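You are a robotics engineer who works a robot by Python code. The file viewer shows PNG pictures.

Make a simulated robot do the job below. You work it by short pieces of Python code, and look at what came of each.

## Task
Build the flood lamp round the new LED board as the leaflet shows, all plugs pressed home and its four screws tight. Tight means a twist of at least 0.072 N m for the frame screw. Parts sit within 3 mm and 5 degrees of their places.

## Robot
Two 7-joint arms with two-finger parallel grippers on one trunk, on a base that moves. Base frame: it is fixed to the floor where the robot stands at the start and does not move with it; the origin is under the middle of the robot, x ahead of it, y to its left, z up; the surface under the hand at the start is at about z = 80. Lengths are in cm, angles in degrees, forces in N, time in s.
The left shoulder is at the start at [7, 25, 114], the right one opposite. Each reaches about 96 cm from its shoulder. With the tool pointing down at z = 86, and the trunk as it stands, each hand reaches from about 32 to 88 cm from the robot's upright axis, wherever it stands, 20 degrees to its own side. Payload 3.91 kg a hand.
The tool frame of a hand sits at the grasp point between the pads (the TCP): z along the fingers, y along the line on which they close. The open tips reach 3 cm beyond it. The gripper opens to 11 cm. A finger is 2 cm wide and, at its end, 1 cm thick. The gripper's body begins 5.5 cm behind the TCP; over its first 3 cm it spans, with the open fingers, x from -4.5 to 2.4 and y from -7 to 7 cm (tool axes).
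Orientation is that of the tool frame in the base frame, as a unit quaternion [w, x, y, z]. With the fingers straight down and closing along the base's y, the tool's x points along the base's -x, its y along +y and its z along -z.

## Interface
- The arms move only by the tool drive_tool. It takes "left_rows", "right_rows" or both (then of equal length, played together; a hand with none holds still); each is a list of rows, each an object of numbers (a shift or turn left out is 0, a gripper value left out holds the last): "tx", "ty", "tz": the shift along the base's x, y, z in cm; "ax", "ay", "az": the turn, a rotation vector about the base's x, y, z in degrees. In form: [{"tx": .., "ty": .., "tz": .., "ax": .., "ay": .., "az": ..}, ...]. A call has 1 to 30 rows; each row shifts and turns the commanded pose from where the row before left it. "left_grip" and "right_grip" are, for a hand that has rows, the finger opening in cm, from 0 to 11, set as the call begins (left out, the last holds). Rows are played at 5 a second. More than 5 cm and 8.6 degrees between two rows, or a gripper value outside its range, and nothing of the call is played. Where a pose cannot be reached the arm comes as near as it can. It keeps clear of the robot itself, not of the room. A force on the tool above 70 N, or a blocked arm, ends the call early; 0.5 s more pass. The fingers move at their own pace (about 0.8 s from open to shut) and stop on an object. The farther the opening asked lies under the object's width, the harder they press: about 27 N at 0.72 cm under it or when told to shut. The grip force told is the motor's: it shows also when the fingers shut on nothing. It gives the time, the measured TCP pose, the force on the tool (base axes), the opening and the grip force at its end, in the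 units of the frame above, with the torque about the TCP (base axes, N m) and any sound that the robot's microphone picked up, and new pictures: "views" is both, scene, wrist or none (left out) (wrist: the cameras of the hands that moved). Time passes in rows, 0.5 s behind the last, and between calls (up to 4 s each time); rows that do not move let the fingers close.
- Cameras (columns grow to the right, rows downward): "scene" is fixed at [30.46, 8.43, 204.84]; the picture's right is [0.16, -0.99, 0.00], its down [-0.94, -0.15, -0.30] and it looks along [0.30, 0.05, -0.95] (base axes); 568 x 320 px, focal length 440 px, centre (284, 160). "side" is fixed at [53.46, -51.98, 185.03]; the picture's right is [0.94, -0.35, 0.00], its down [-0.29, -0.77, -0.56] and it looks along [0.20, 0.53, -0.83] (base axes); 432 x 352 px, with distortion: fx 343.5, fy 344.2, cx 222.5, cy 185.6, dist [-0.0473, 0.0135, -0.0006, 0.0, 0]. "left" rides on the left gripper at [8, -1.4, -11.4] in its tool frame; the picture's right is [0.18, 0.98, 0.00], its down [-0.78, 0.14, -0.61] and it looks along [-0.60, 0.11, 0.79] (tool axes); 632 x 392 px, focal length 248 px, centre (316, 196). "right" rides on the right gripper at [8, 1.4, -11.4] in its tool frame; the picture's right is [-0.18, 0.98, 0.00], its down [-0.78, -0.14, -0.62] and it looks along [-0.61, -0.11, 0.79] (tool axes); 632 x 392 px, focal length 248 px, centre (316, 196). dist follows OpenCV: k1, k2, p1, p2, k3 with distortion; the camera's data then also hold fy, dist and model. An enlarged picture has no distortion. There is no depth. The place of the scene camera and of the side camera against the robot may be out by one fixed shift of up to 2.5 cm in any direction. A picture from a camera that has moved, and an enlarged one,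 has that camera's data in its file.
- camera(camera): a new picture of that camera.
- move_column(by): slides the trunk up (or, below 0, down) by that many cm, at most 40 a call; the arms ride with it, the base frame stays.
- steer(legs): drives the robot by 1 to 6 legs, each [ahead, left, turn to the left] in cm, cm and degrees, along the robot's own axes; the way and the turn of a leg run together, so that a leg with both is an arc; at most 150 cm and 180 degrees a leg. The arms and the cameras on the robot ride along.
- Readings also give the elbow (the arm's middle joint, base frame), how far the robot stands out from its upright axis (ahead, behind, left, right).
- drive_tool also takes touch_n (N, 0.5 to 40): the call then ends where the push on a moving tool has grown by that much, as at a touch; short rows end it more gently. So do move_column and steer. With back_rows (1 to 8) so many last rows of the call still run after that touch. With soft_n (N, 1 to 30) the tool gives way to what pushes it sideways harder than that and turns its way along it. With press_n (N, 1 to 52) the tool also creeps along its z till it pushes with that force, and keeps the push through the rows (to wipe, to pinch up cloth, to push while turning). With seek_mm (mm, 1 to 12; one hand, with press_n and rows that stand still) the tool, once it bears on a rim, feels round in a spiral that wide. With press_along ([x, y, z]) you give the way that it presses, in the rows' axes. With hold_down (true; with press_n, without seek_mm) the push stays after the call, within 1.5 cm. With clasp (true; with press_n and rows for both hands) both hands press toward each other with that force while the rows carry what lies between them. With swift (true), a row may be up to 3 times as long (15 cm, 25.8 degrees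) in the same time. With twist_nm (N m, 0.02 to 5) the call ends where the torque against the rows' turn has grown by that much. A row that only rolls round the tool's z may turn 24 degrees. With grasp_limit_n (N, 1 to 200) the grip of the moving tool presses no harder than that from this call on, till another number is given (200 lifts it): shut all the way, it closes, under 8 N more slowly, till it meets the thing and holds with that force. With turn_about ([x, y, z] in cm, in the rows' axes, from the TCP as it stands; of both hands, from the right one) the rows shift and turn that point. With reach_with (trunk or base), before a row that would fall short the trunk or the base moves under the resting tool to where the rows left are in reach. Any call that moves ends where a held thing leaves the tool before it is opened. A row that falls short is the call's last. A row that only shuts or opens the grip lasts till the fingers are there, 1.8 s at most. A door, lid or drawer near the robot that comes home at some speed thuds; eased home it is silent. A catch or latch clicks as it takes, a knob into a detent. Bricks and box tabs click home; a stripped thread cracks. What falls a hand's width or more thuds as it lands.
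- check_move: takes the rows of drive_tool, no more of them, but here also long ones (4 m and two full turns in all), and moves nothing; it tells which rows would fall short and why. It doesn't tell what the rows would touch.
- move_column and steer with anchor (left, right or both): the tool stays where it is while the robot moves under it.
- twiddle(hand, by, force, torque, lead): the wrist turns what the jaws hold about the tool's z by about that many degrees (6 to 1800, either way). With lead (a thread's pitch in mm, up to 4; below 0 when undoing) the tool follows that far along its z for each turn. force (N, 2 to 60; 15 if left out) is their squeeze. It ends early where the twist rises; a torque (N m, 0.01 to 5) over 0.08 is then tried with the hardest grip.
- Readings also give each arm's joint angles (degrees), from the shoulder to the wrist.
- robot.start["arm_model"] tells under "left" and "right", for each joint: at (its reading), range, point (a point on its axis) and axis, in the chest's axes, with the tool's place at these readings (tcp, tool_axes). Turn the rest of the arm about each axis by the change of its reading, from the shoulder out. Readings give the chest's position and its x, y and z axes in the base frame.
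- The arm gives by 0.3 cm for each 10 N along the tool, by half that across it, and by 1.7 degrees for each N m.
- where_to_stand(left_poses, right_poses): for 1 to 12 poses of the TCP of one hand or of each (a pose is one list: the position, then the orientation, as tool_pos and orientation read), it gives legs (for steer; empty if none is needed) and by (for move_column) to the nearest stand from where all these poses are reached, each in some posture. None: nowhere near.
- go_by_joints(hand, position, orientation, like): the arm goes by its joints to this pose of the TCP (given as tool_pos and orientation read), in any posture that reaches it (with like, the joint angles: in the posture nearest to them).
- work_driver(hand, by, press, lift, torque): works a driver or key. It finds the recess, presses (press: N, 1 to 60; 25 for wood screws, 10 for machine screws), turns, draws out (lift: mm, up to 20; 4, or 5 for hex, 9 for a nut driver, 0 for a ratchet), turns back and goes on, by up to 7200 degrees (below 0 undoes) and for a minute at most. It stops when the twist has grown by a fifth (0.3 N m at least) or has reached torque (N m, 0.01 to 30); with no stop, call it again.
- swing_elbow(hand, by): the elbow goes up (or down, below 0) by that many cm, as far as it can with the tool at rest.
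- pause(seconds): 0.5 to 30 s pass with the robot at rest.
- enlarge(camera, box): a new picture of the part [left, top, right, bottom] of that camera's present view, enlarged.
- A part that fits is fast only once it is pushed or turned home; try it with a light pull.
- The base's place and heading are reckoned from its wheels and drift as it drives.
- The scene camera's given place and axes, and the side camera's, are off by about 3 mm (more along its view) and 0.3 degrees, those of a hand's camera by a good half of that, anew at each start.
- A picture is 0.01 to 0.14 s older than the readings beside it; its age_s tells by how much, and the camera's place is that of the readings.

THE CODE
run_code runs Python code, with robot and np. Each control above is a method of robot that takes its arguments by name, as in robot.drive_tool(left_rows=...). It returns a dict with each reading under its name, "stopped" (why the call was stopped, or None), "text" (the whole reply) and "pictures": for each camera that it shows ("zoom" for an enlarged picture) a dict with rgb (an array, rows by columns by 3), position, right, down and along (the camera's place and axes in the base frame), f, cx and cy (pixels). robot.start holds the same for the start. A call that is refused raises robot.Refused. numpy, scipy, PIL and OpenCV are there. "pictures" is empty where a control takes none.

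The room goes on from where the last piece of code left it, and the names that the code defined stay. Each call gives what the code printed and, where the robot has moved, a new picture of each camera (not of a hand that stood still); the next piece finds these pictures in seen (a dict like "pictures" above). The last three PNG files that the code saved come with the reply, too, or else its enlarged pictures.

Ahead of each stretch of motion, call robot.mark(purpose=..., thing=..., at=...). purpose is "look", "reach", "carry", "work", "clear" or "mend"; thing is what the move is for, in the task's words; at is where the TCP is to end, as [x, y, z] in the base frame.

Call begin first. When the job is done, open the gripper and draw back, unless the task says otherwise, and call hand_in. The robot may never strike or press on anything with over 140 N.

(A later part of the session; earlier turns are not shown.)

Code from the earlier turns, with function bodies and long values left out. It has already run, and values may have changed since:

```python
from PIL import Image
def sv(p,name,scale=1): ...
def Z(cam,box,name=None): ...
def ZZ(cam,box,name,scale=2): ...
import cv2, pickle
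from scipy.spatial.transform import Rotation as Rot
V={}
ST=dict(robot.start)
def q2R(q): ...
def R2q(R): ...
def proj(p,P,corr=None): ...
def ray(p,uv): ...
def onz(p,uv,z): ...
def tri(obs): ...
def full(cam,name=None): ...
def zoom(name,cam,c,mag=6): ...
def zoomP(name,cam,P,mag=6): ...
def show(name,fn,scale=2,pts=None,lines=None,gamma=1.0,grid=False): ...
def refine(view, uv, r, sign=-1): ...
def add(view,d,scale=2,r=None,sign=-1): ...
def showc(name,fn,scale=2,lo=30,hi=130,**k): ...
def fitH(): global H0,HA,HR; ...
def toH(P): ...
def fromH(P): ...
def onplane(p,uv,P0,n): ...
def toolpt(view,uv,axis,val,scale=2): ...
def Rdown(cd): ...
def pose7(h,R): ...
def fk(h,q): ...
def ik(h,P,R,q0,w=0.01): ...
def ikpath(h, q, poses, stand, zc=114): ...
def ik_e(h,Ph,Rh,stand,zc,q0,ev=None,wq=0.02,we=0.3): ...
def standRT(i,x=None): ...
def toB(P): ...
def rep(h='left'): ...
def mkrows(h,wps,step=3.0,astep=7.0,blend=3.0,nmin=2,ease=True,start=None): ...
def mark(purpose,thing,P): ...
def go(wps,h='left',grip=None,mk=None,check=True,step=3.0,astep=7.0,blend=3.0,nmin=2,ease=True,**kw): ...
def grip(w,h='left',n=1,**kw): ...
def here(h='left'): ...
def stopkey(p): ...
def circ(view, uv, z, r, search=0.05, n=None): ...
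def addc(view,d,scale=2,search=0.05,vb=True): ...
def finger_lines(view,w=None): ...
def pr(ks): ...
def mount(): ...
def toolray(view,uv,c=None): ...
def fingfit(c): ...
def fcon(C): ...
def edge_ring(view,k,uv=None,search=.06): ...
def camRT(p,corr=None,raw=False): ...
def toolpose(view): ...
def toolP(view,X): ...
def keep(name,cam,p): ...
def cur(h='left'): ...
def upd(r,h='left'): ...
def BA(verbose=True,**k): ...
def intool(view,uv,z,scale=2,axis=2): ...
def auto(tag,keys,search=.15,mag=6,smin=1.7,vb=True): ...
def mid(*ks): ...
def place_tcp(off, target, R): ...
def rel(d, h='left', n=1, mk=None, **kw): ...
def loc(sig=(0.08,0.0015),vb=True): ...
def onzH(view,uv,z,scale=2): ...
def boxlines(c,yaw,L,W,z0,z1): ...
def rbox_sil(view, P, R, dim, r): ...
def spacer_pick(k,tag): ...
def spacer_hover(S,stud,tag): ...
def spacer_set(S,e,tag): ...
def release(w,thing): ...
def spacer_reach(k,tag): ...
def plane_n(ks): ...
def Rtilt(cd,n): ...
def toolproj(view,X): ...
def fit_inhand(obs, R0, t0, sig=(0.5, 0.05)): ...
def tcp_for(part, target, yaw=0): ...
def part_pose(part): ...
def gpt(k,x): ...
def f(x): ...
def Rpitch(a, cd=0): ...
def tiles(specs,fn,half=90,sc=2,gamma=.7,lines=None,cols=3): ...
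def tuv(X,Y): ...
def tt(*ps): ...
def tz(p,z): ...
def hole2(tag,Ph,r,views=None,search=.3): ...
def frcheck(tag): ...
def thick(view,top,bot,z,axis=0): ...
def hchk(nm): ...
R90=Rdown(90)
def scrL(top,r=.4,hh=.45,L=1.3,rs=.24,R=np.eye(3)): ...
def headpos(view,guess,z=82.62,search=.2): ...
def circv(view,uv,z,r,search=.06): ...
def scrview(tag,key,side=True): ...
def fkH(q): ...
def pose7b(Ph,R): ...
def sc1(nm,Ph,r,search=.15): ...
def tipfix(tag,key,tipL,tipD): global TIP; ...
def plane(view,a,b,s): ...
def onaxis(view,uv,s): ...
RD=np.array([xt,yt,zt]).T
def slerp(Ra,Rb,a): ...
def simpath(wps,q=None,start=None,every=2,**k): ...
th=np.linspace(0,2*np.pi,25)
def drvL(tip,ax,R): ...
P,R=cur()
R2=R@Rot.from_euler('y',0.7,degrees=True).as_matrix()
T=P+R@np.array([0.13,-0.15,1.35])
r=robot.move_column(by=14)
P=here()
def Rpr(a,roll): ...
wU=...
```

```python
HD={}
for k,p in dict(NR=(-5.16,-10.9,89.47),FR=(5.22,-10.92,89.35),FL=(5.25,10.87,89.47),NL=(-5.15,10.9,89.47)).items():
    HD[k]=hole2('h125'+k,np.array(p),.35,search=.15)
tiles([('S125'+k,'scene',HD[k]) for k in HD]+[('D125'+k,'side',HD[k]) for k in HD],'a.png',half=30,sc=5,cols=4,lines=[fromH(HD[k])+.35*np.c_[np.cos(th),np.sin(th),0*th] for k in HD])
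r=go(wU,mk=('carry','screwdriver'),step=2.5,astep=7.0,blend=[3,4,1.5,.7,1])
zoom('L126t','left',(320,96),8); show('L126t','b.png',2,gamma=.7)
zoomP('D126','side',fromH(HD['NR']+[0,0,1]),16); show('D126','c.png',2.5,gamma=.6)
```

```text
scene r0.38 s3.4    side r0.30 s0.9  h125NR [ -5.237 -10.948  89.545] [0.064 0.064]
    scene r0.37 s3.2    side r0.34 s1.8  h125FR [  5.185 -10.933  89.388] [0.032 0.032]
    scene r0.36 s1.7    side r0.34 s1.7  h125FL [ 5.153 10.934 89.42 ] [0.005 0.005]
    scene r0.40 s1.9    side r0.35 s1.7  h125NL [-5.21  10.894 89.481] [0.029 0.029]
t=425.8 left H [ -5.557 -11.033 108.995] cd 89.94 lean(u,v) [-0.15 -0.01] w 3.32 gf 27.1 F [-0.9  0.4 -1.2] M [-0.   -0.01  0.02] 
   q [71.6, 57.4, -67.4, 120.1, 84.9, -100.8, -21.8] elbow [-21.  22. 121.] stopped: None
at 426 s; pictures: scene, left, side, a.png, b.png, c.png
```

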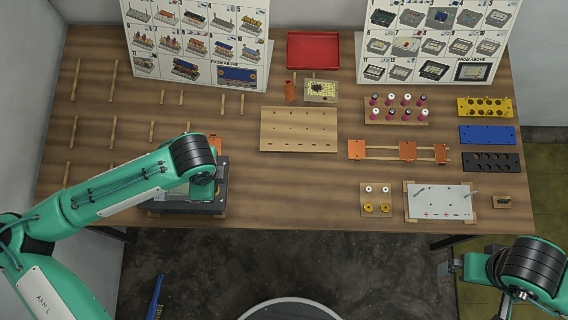

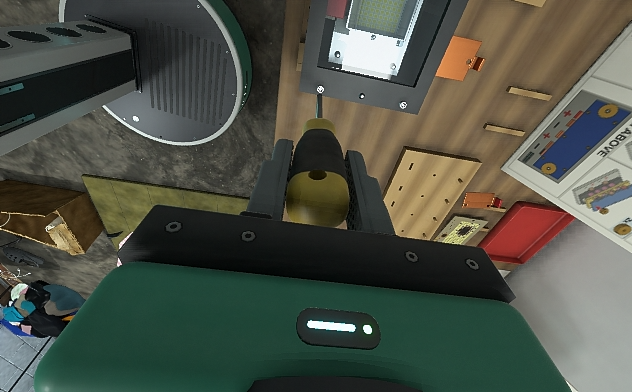

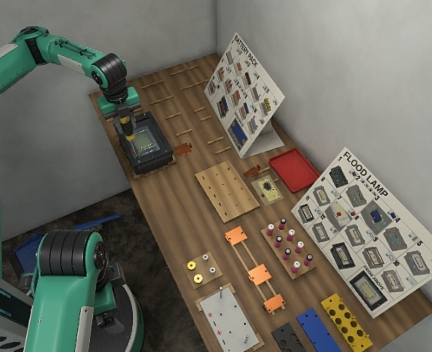

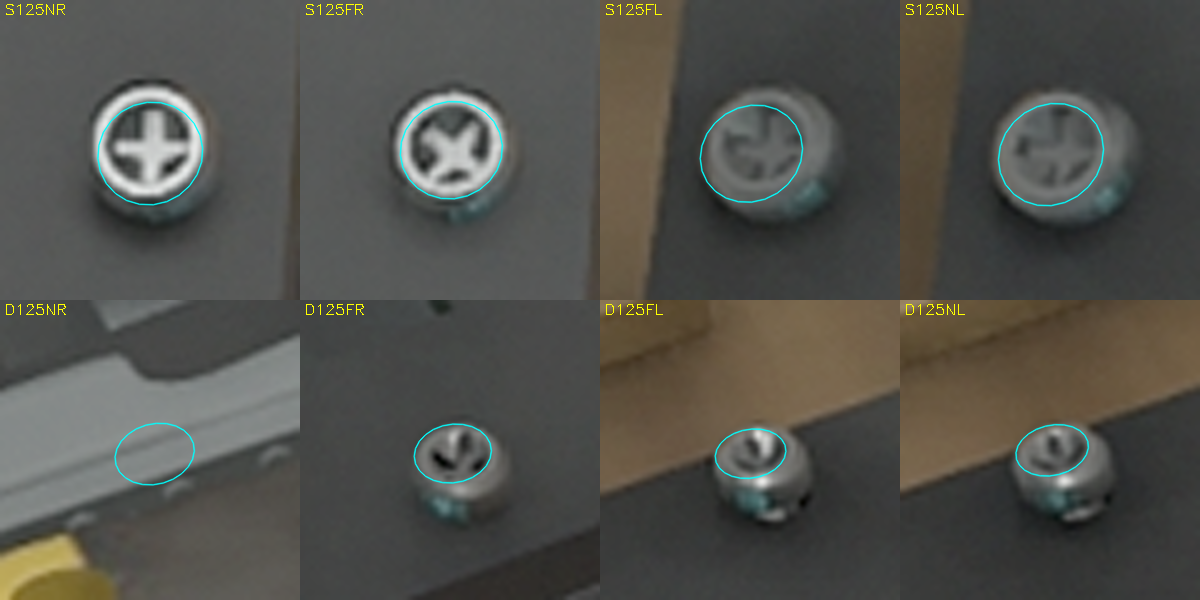

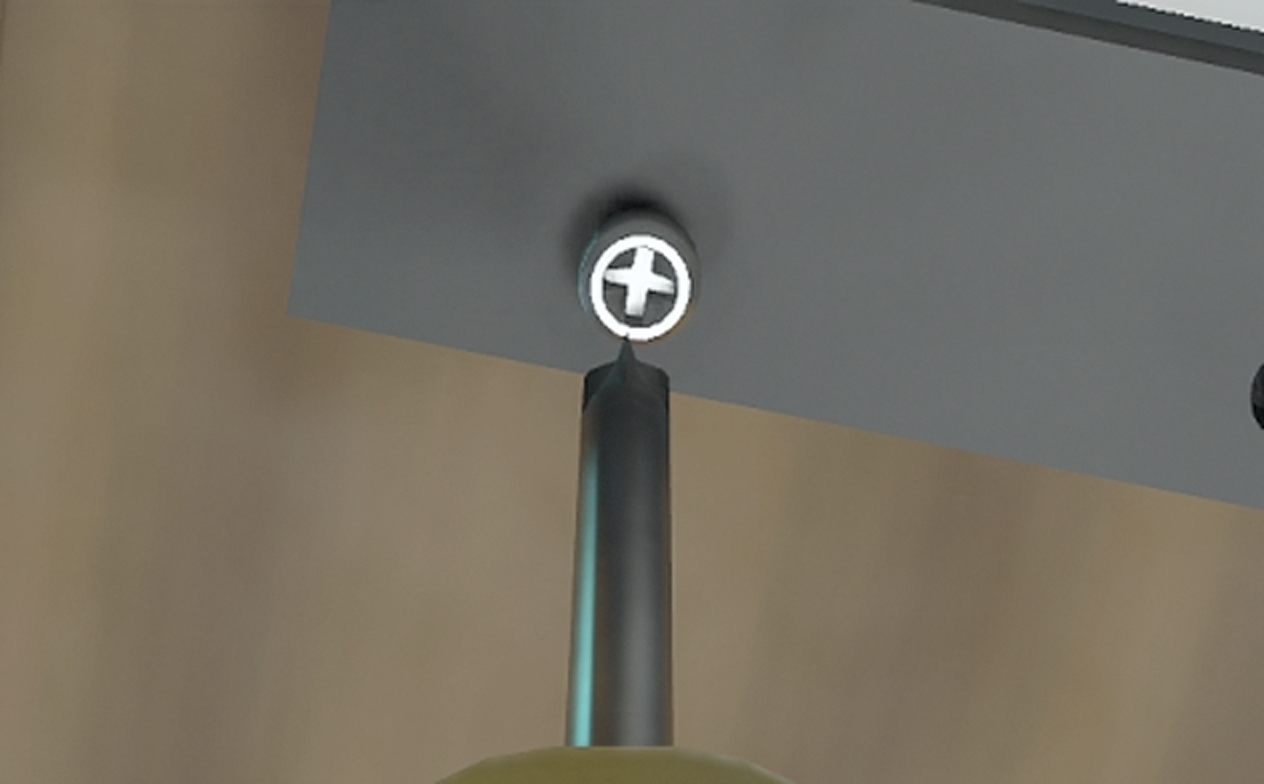

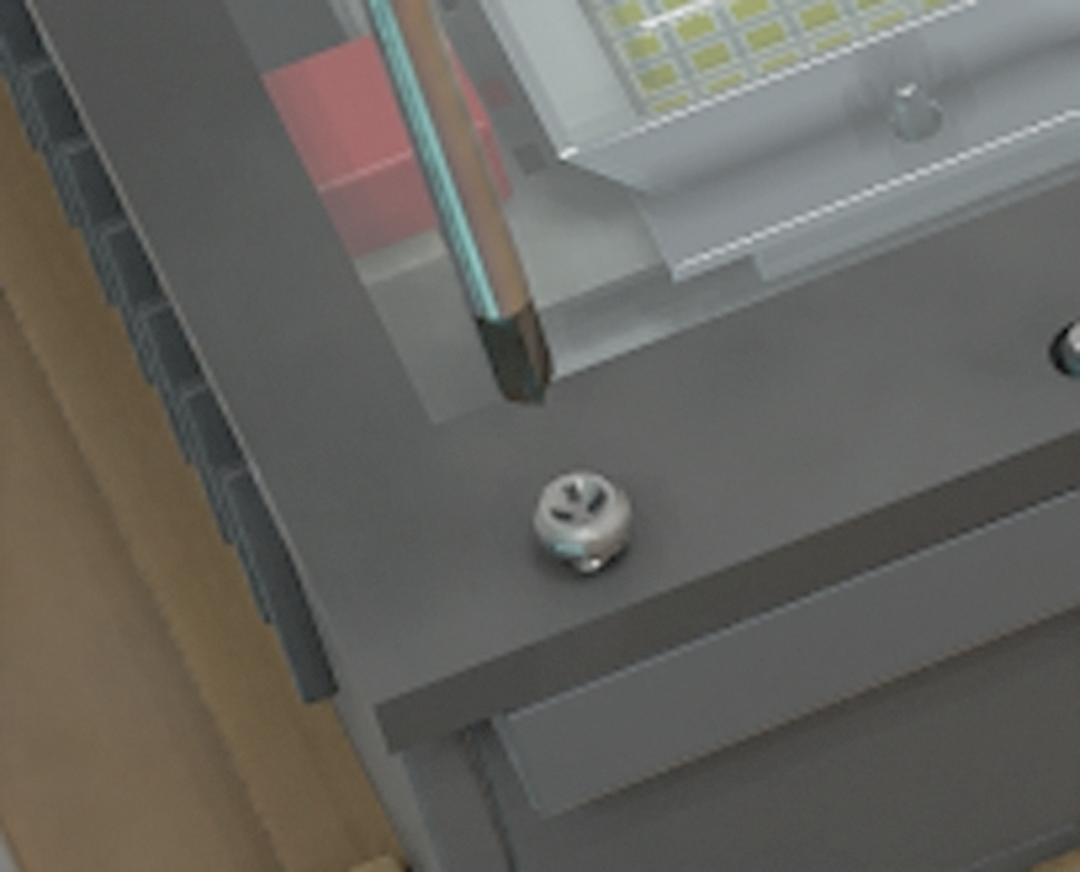

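```python
def tri2(tag,a,b): return tri([('L'+tag+'t',np.array(a)/2),('D'+tag,np.array(b)/2.5)])
Hh,e=tri2('126',(641,288),(579,501)); print('head',toH(Hh).round(2),e.round(2))
Tp,e=tri2('126',(627,367),(530,398)); print('tip',toH(Tp).round(2),e.round(2),(cur()[1].T@(Tp-cur()[0])).round(2))
Rg,e=tri2('126',(626,425),(504,305)); print('ring',toH(Rg).round(2),e.round(2),(cur()[1].T@(Rg-cur()[0])).round(2))
print('tip-head',(toH(Tp)-toH(Hh)).round(2))
for uv in [(585,377),(669,379),(627,336)]: print(intool('L126t',uv,17.5).round(2))
print('head in tool',(cur()[1].T@(Hh-cur()[0])).round(2))
zoomP('S126','scene',fromH(HD['NR']+[0,0,1]),14); show('S126','a.png',2,gamma=.6,pts=[Tp,Hh])
```

```text
head [ -5.19 -10.94  89.51] [0.04 0.04]
tip [ -5.32 -11.02  91.27] [0.02 0.02] [ 0.01  0.29 17.73]
ring [ -5.31 -11.02  92.64] [0.04 0.04] [ 0.02  0.29 16.36]
tip-head [-0.13 -0.08  1.76]
[-0.04 -0.02 17.5 ]
[ 0.05  0.56 17.5 ]
[ 0.28  0.22 17.5 ]
head in tool [ 0.1   0.42 19.49]
at 426 s; pictures: a.png
```

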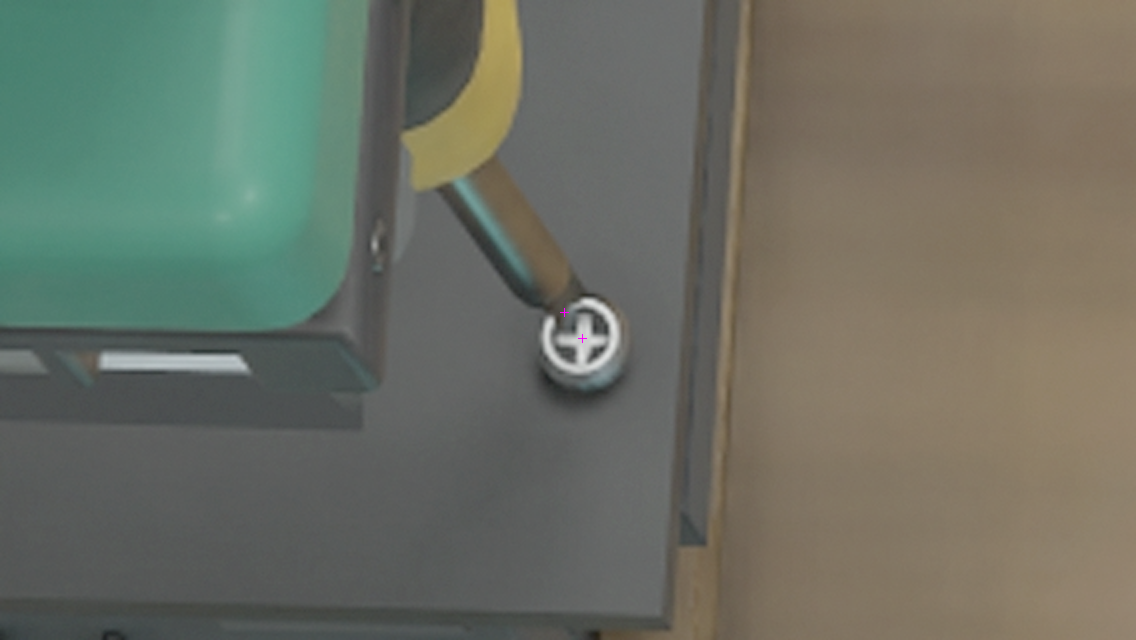

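```python
DT=np.array([0.01,0.28,17.75])
r=rel([(0.11,0.07,-0.6),(0,0,-0.6)],n=[2,2],mk=('work','screw'))
zoom('L127t','left',(320,96),8); show('L127t','a.png',2,gamma=.7)
zoomP('D127','side',fromH(HD['NR']+[0,0,1]),16); show('D127','b.png',2.5,gamma=.6)
```

```text
t=427.0 left H [ -5.415 -10.884 107.742] cd 89.94 lean(u,v) [-0.13  0.02] w 3.32 gf 26.8 F [ 0.1  0.3 -1.6] M [0.04 0.04 0.01] 
   q [70.4, 57.5, -67.9, 119.8, 83.6, -99.7, -22.4] elbow [-21.  22. 121.] stopped: None
at 427 s; pictures: scene, left, side, a.png, b.png
```

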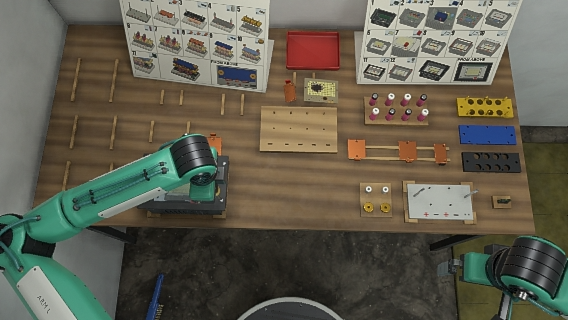

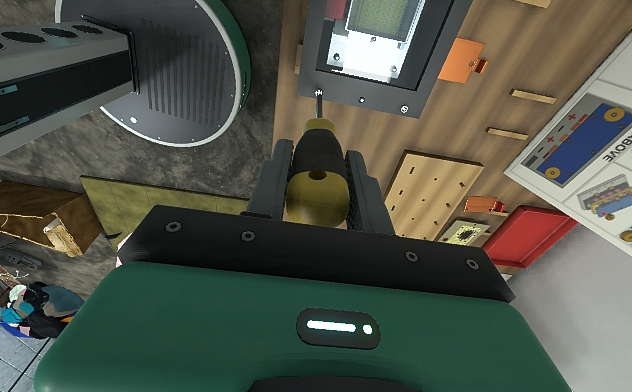

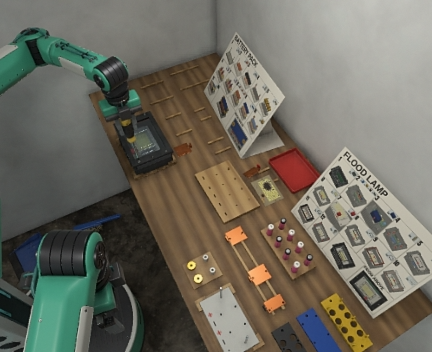

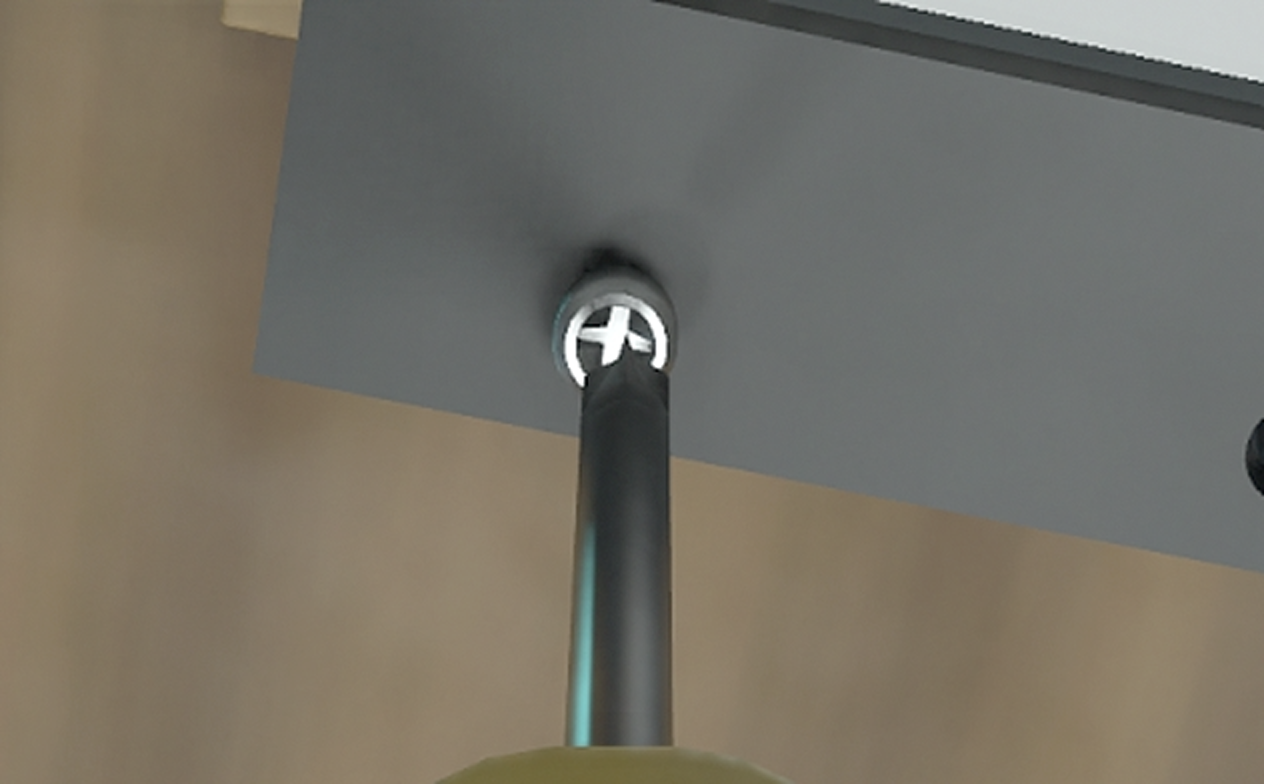

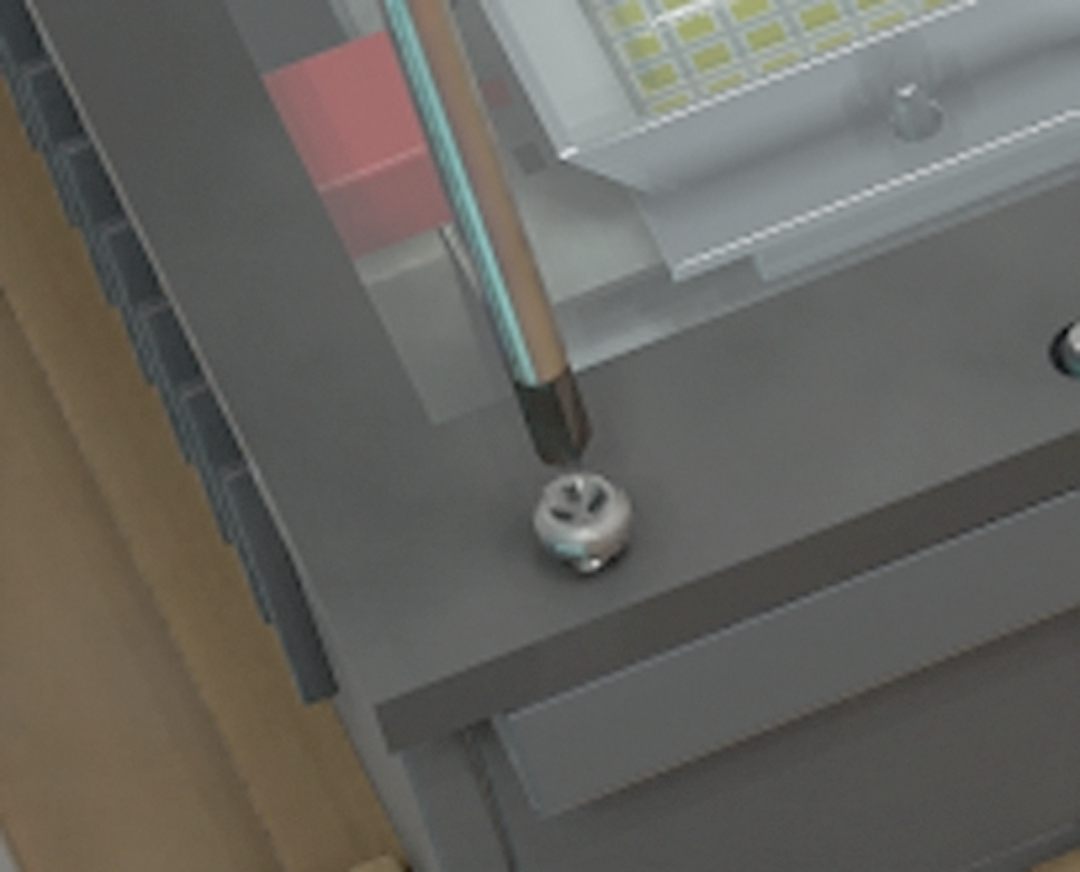

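```python
mark('work','screw',cur()[0]+[0,0,-1.0])
r=robot.work_driver(hand='left',by=1440,press=10,lift=4,torque=0.12); upd(r); print(r['text'][-700:])
def drvview(tag,k):
    zoom('L'+tag+'t','left',(320,96),8); show('L'+tag+'t','a.png',2,gamma=.7)
    zoomP('D'+tag,'side',fromH(HD[k]+[0,0,1]),16); show('D'+tag,'b.png',2.5,gamma=.6)
drvview('128','NR')
```

```text
extra: {'turned': 838.0}
t=483.5 left H [ -5.304 -10.871 107.281] cd -11.23 lean(u,v) [0.02 0.64] w 3.25 gf 25.7 F [-0.5 -0.  -1.3] M [ 0.    0.02 -0.01] 
   q [68.1, 56.7, -65.6, 119.6, 82.0, -101.2, -123.8] elbow [-21.  22. 120.] stopped: None
th: 3.25
left_grasp_force: 25.7
left_joint angles: [68.1, 56.7, -65.6, 119.6, 82.0, -101.2, -123.8]
left_elbow: [32.25, 58.83, 119.82]
right_tool_pos: [40.5, -27.22, 120.16]
right_orientation: [-0.001, 0.002, 1.0, 0.0]
right_wrist_force: [-1.0, -0.4, 0.2]
right_moment: [0.0, -0.02, -0.04]
right_grip_width: 10.99
right_grasp_force: 0.0
right_joint angles: [103.0, 69.1, -81.3, 136.5, -71.5, 100.8, -110.5]
right_elbow: [25.23, -60.66, 131.69]
trunk travel left (down, up): [-71.4, 22.6]
robot x, y, heading: [3.08, 1.02, -0.1]
stands out: [60.4, 29.0, 65.4, 68.7]
chest position: [3.56, 1.19, 127.73]
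chest axes: [[1.0, -0.0023, -0.0034], [0.0023, 1.0, 0.0001], [0.0034, -0.0001, 1.0]]
turned: 838.0
at 484 s; pictures: scene, left, side, a.png, b.png
```

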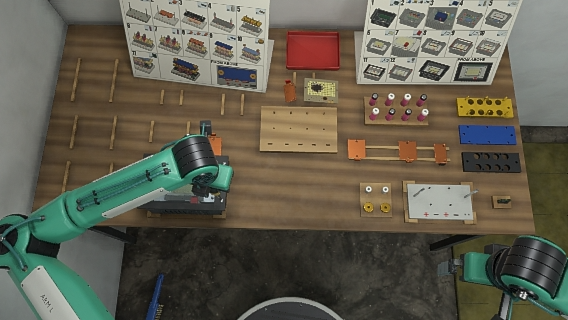

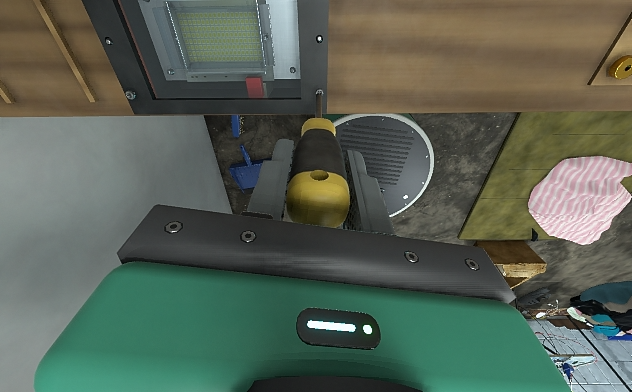

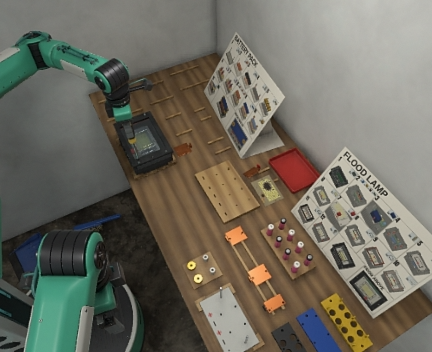

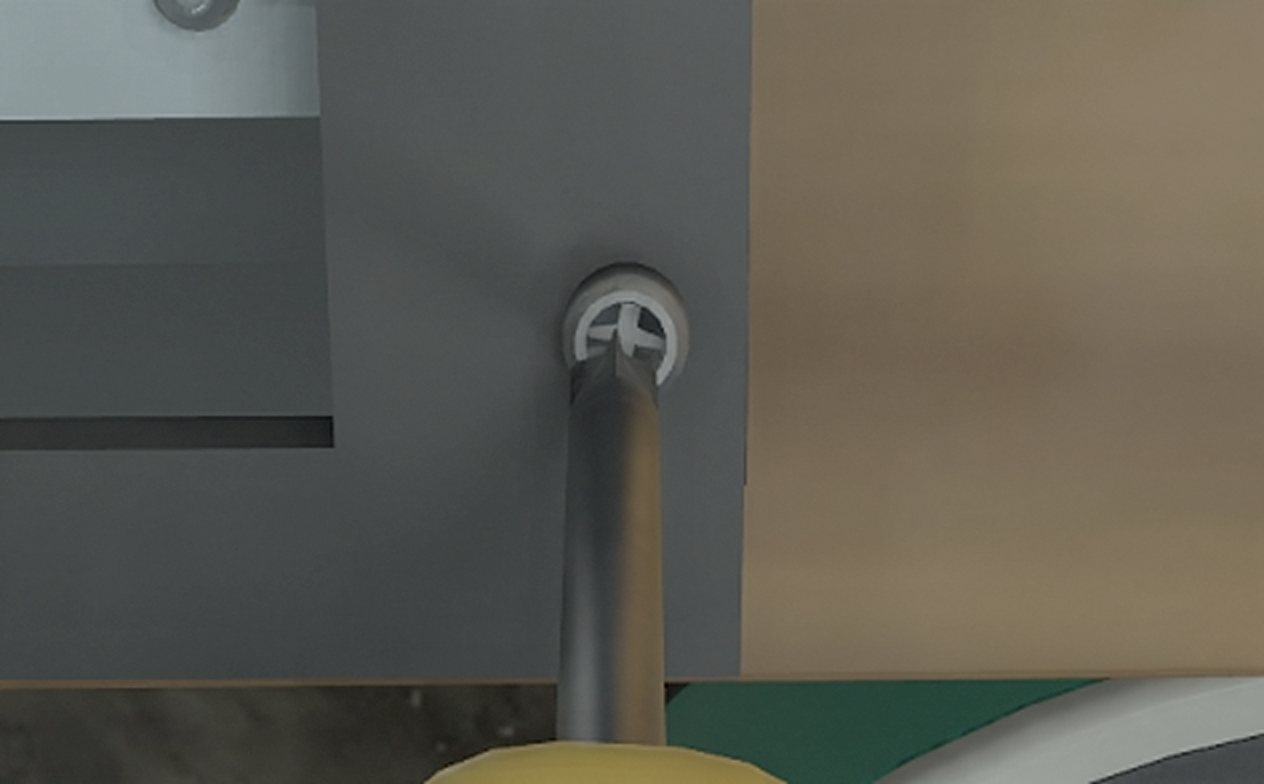

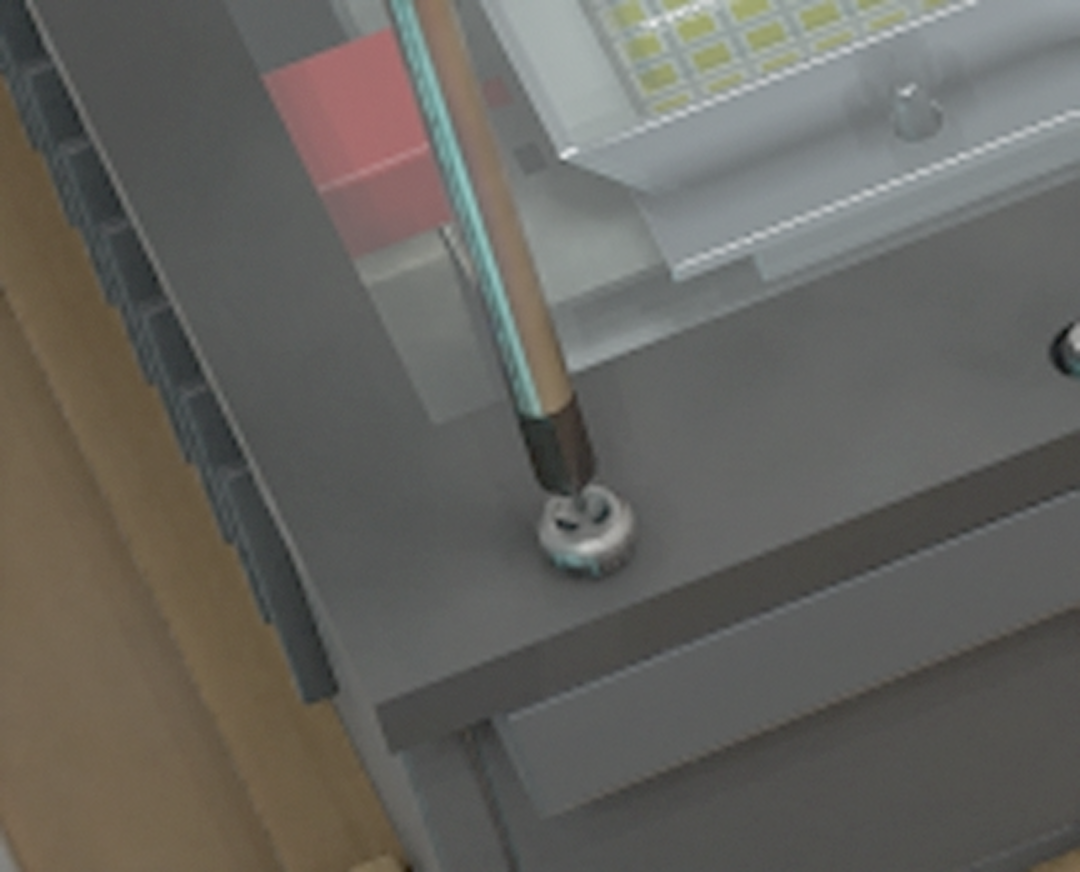

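```python
print(r['text'][:400]); print([k for k in r])
mark('work','screw',cur()[0]+[0,0,-0.6])
r=robot.work_driver(hand='left',by=720,press=10,lift=4,torque=0.12); upd(r); print(r['text'][:300])
drvview('129','NR')
```

```text
clock: 483.5
left_tool_pos: [52.66, 28.28, 107.26]
left_orientation: [-0.006, 1.0, -0.03, 0.0]
left_wrist_force: [-0.5, -0.1, -1.3]
left_moment: [0.0, 0.02, -0.01]
left_grip_width: 3.25
left_grasp_force: 25.7
left_joint angles: [68.1, 56.7, -65.6, 119.6, 82.0, -101.2, -123.8]
left_elbow: [32.25, 58.83, 119.82]
right_tool_pos: [40.5, -27.22, 120.16]
right_orientation: [-0.001, 0.002, 1.0, 0.0]
righ
['stopped', 'text', 'clock', 'left_tool_pos', 'left_orientation', 'left_wrist_force', 'left_moment', 'left_grip_width', 'left_grasp_force', 'left_joint angles', 'left_elbow', 'right_tool_pos', 'right_orientation', 'right_wrist_force', 'right_moment', 'right_grip_width', 'right_grasp_force', 'right_joint angles', 'right_elbow', 'trunk travel left (down, up)', 'robot x, y, heading', 'stands out', 'chest position', 'chest axes', 'turned', 'pictures']
  extra: {'turned': 717.0}
t=523.0 left H [ -5.275 -11.014 106.686] cd 16.85 lean(u,v) [-0.2   0.58] w 3.28 gf 25.4 F [-0.2 -0.9 -2.3] M [-0.1  -0.02 -0.03] 
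   q [67.4, 56.5, -65.7, 119.4, 81.5, -100.9, -95.8] elbow [-21.  22. 120.] stopped: None
clock: 523.0
left_tool_pos: [52.77, 28.11, 106.73]
left_orientation: [-0.005, 0.977, 0.213, -0.001]
left_wrist_force: [-0.1, -0.9, -2.3]
left_moment: [-0.1, -0.03, -0.03]
left_grip_width: 3.28
left_grasp_force: 25.4
left_joint angles: [67.4, 56.5, -65.7, 119.4, 81.5, -100.9, -95.8]
left_elbow: [32.2
at 523 s; pictures: scene, left, side, a.png, b.png
```

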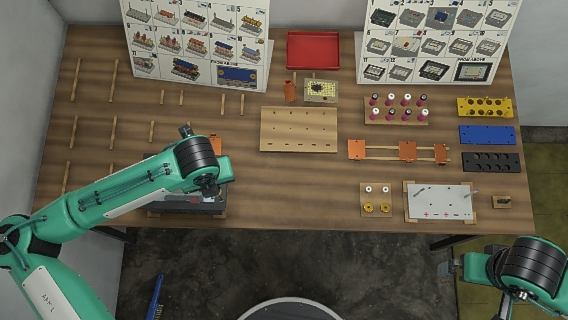

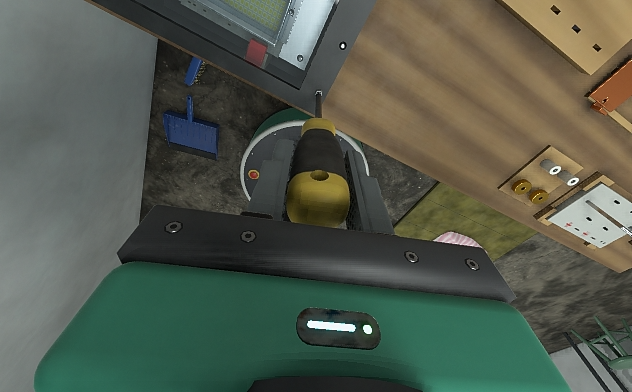

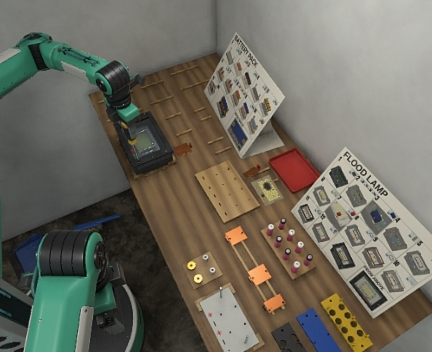

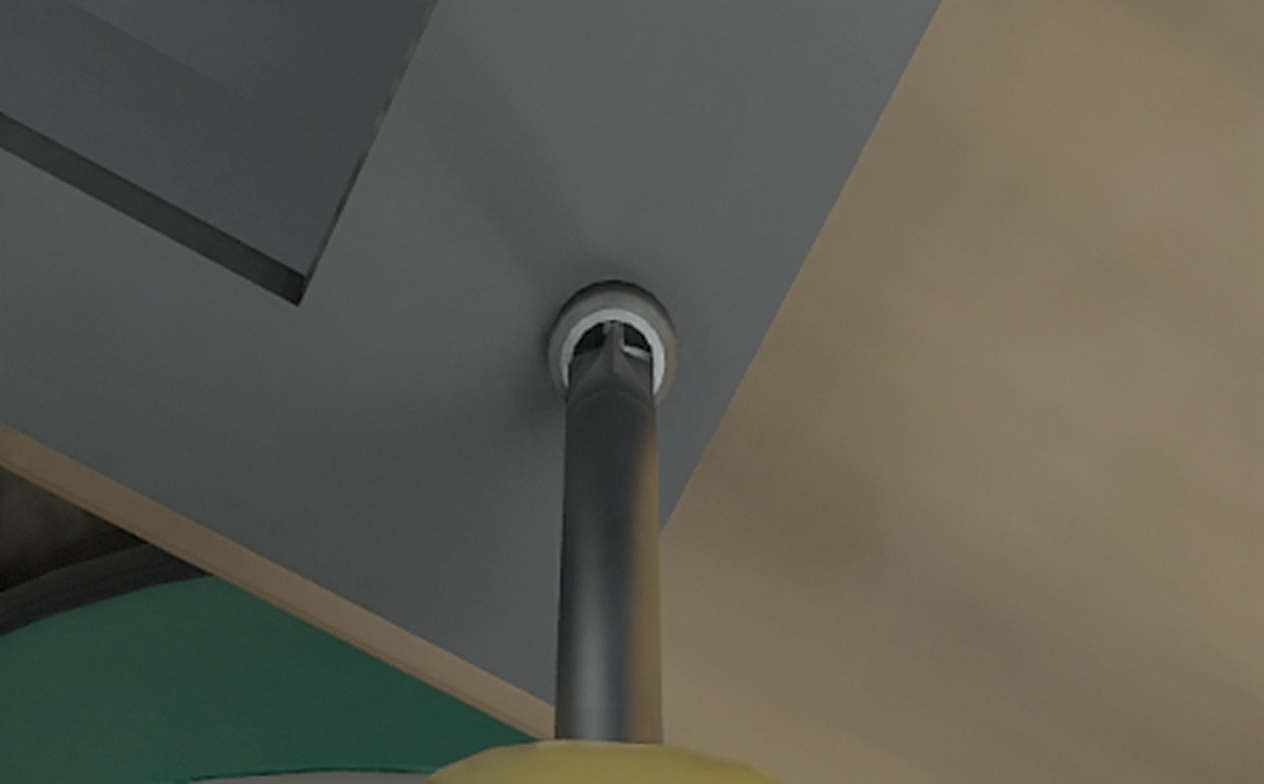

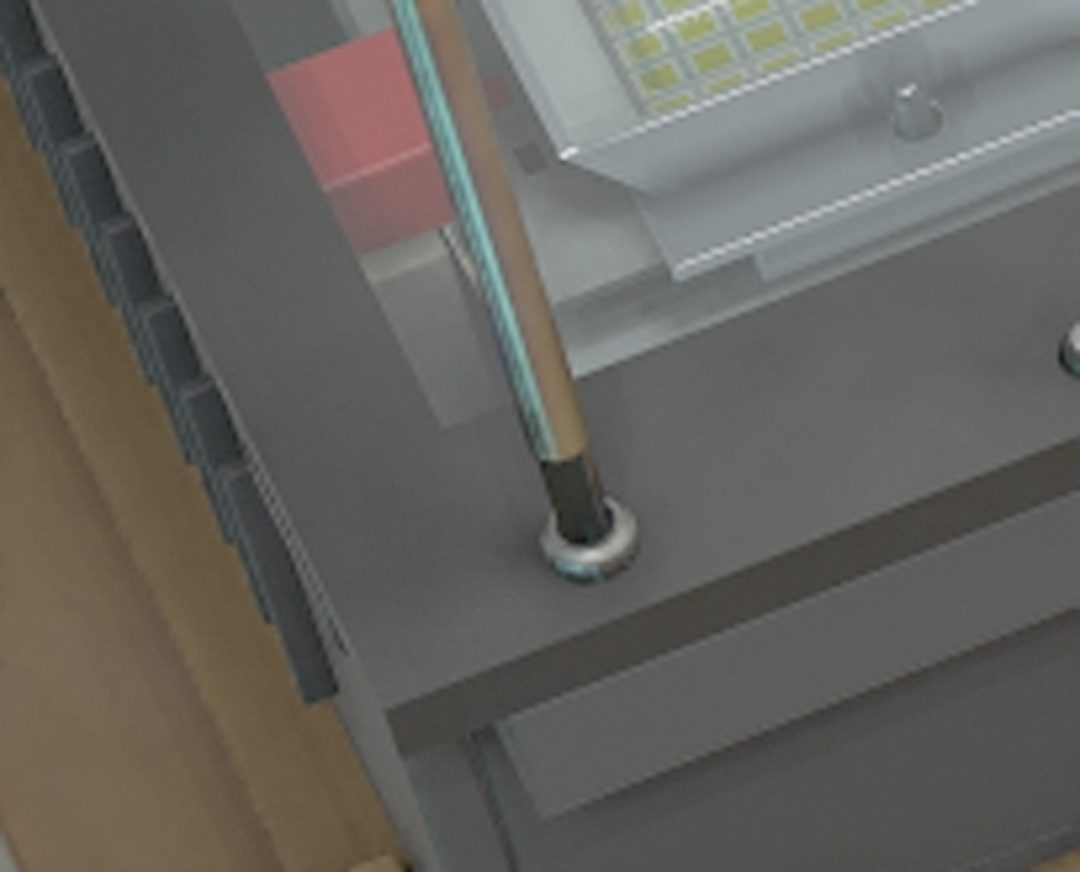

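```python
E=np.c_[np.cos(th),np.sin(th),0*th]
def crop(nm,c,h=45,sc=6,lines=None,gamma=.6):
    p=V[nm]; uv=proj(p,c); x0=int(uv[0]-h); y0=int(uv[1]-h)
    im=(255*(p['rgb']/255.)**gamma).astype('uint8')[y0:y0+2*h,x0:x0+2*h]; t=cv2.resize(im,None,fx=sc,fy=sc,interpolation=cv2.INTER_CUBIC)
    for L in (lines or []):
        q=(proj(p,np.array(L))-[x0,y0])*sc-.5; cv2.polylines(t,[(q*16).astype(np.int32)],False,(0,255,255),1,cv2.LINE_AA,4)
    return t
c0=fromH((-5.17,-10.92,88.79))
Image.fromarray(np.vstack([np.hstack([crop(n,c0+[0,0,.3],35,6,lines=L) for n in('D127','D128','D129')]) for L in(None,[c0+.45*E,c0+[0,0,.4]+.36*E])])).save('a.png')
zoomP('S129','scene',c0,14); show('S129','b.png',2,gamma=.6)
zoomP('D129w','side',fromH((0,0,89)),6); show('D129w','c.png',2.5,gamma=.6)
print(intool('L96s',(598,407),2.4).round(2))
for z in (2.75,2.8,2.85,2.9): print(z,intool('L96s',(603,222),z).round(2))
print(intool('L96s',(458,375),2.65).round(2),intool('L96s',(741,375),2.65).round(2))
```

```text
[ 0.03 -0.03  2.4 ]
2.75 [ 0.5  -0.1   2.75]
2.8 [ 0.47 -0.1   2.8 ]
2.85 [ 0.45 -0.09  2.85]
2.9 [ 0.42 -0.09  2.9 ]
[-0.08 -0.47  2.65] [0.09 0.43 2.65]
at 523 s; pictures: a.png, b.png, c.png
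```

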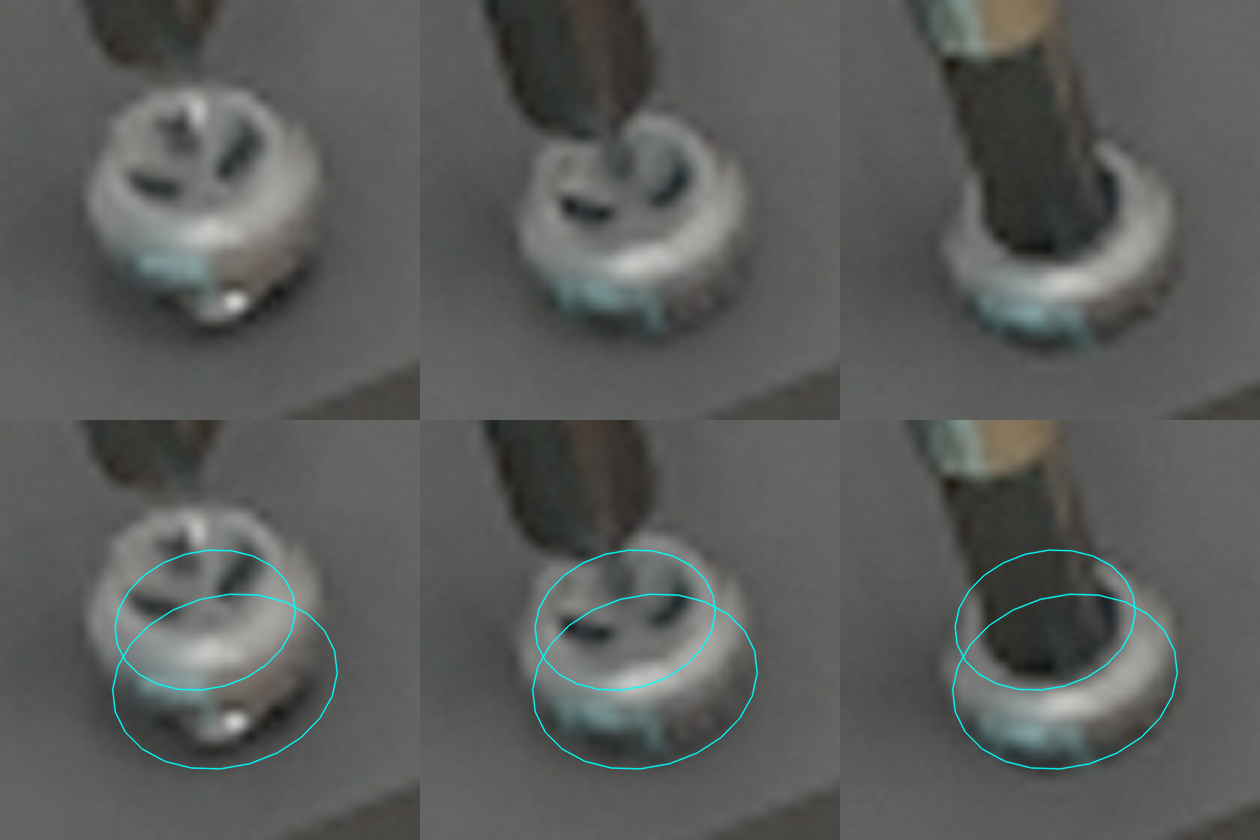

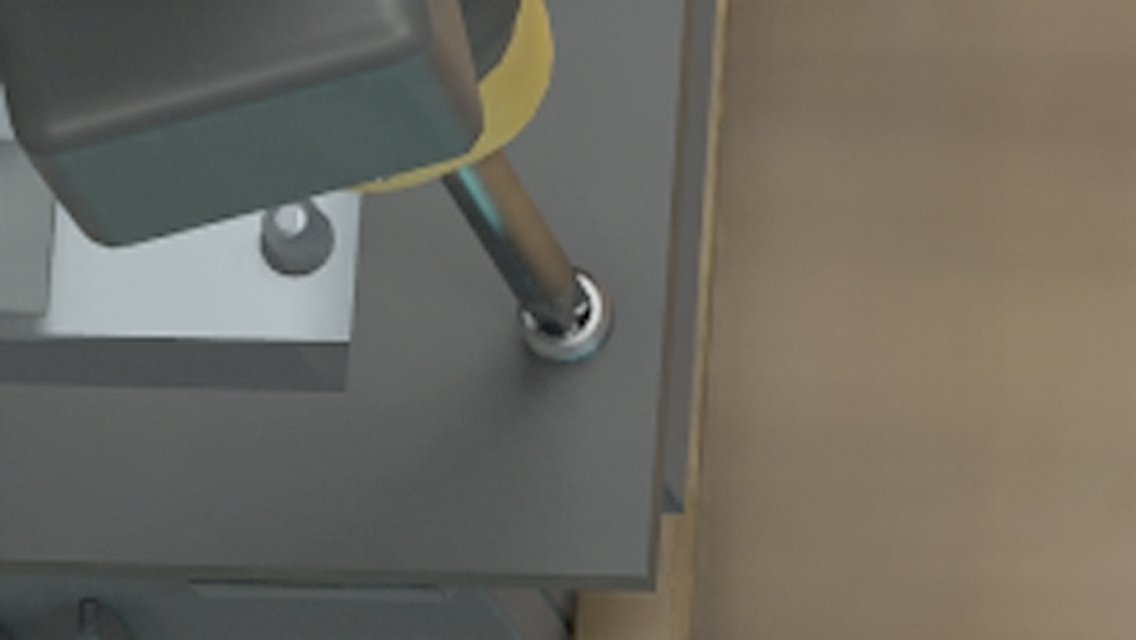

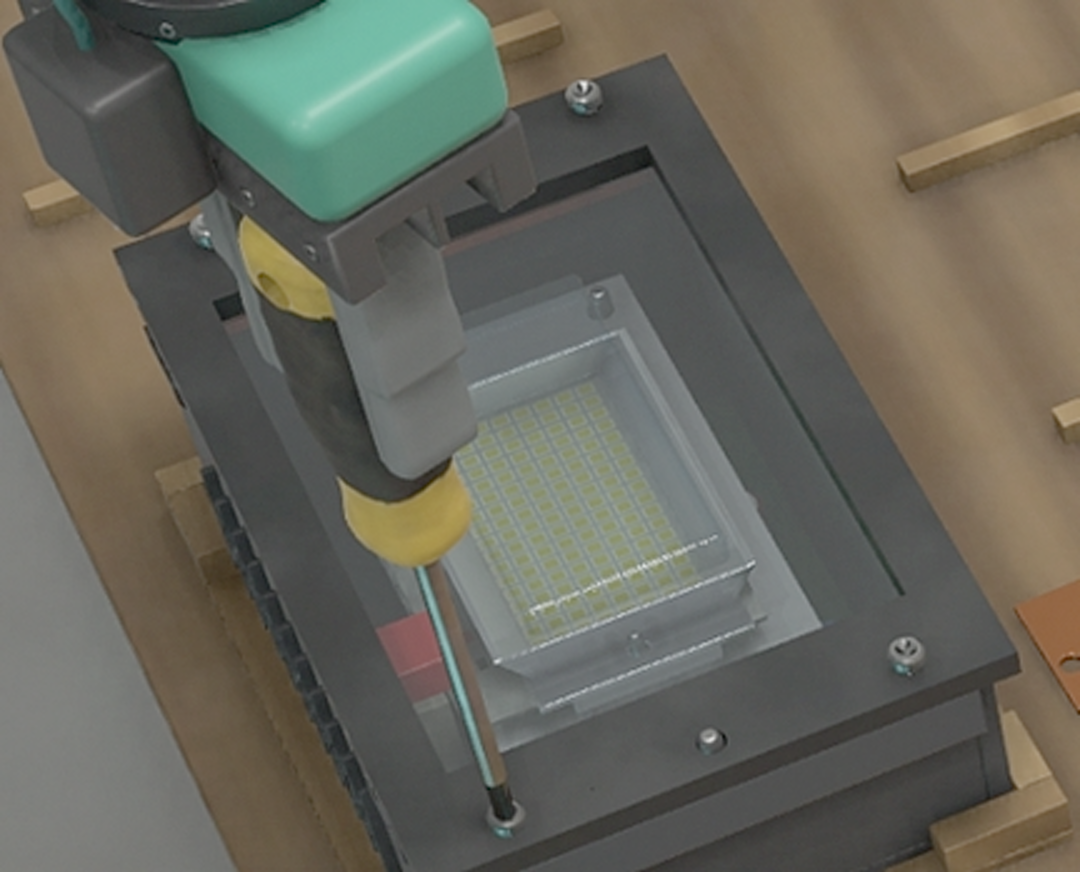

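```python
mark('work','screw',cur()[0])
r=robot.work_driver(hand='left',by=400,press=10,lift=4,torque=0.12); upd(r); print(r['text'][:300])
drvview('130','NR')
```

```text
extra: {'turned': 7.0}
t=529.2 left H [ -5.176 -10.949 106.652] cd -179.62 lean(u,v) [-0.02 -0.48] w 3.28 gf 25.5 F [-0.3 -0.7 -0.4] M [-0.07  0.04  0.02] 
   q [64.2, 56.2, -61.6, 119.4, 80.9, -101.8, 67.0] elbow [-22.  22. 118.] stopped: the twist has grown
clock: 529.2
left_tool_pos: [52.7, 28.25, 106.73]
left_orientation: [0.0, -0.071, 0.997, -0.004]
left_wrist_force: [-0.2, -0.7, -0.4]
left_moment: [-0.07, 0.03, 0.02]
left_grip_width: 3.28
left_grasp_force: 25.5
left_joint angles: [64.2, 56.2, -61.6, 119.4, 80.9, -101.8, 67.0]
left_elbow: [32.08, 58
at 529 s; pictures: scene, left, side, a.png, b.png
```

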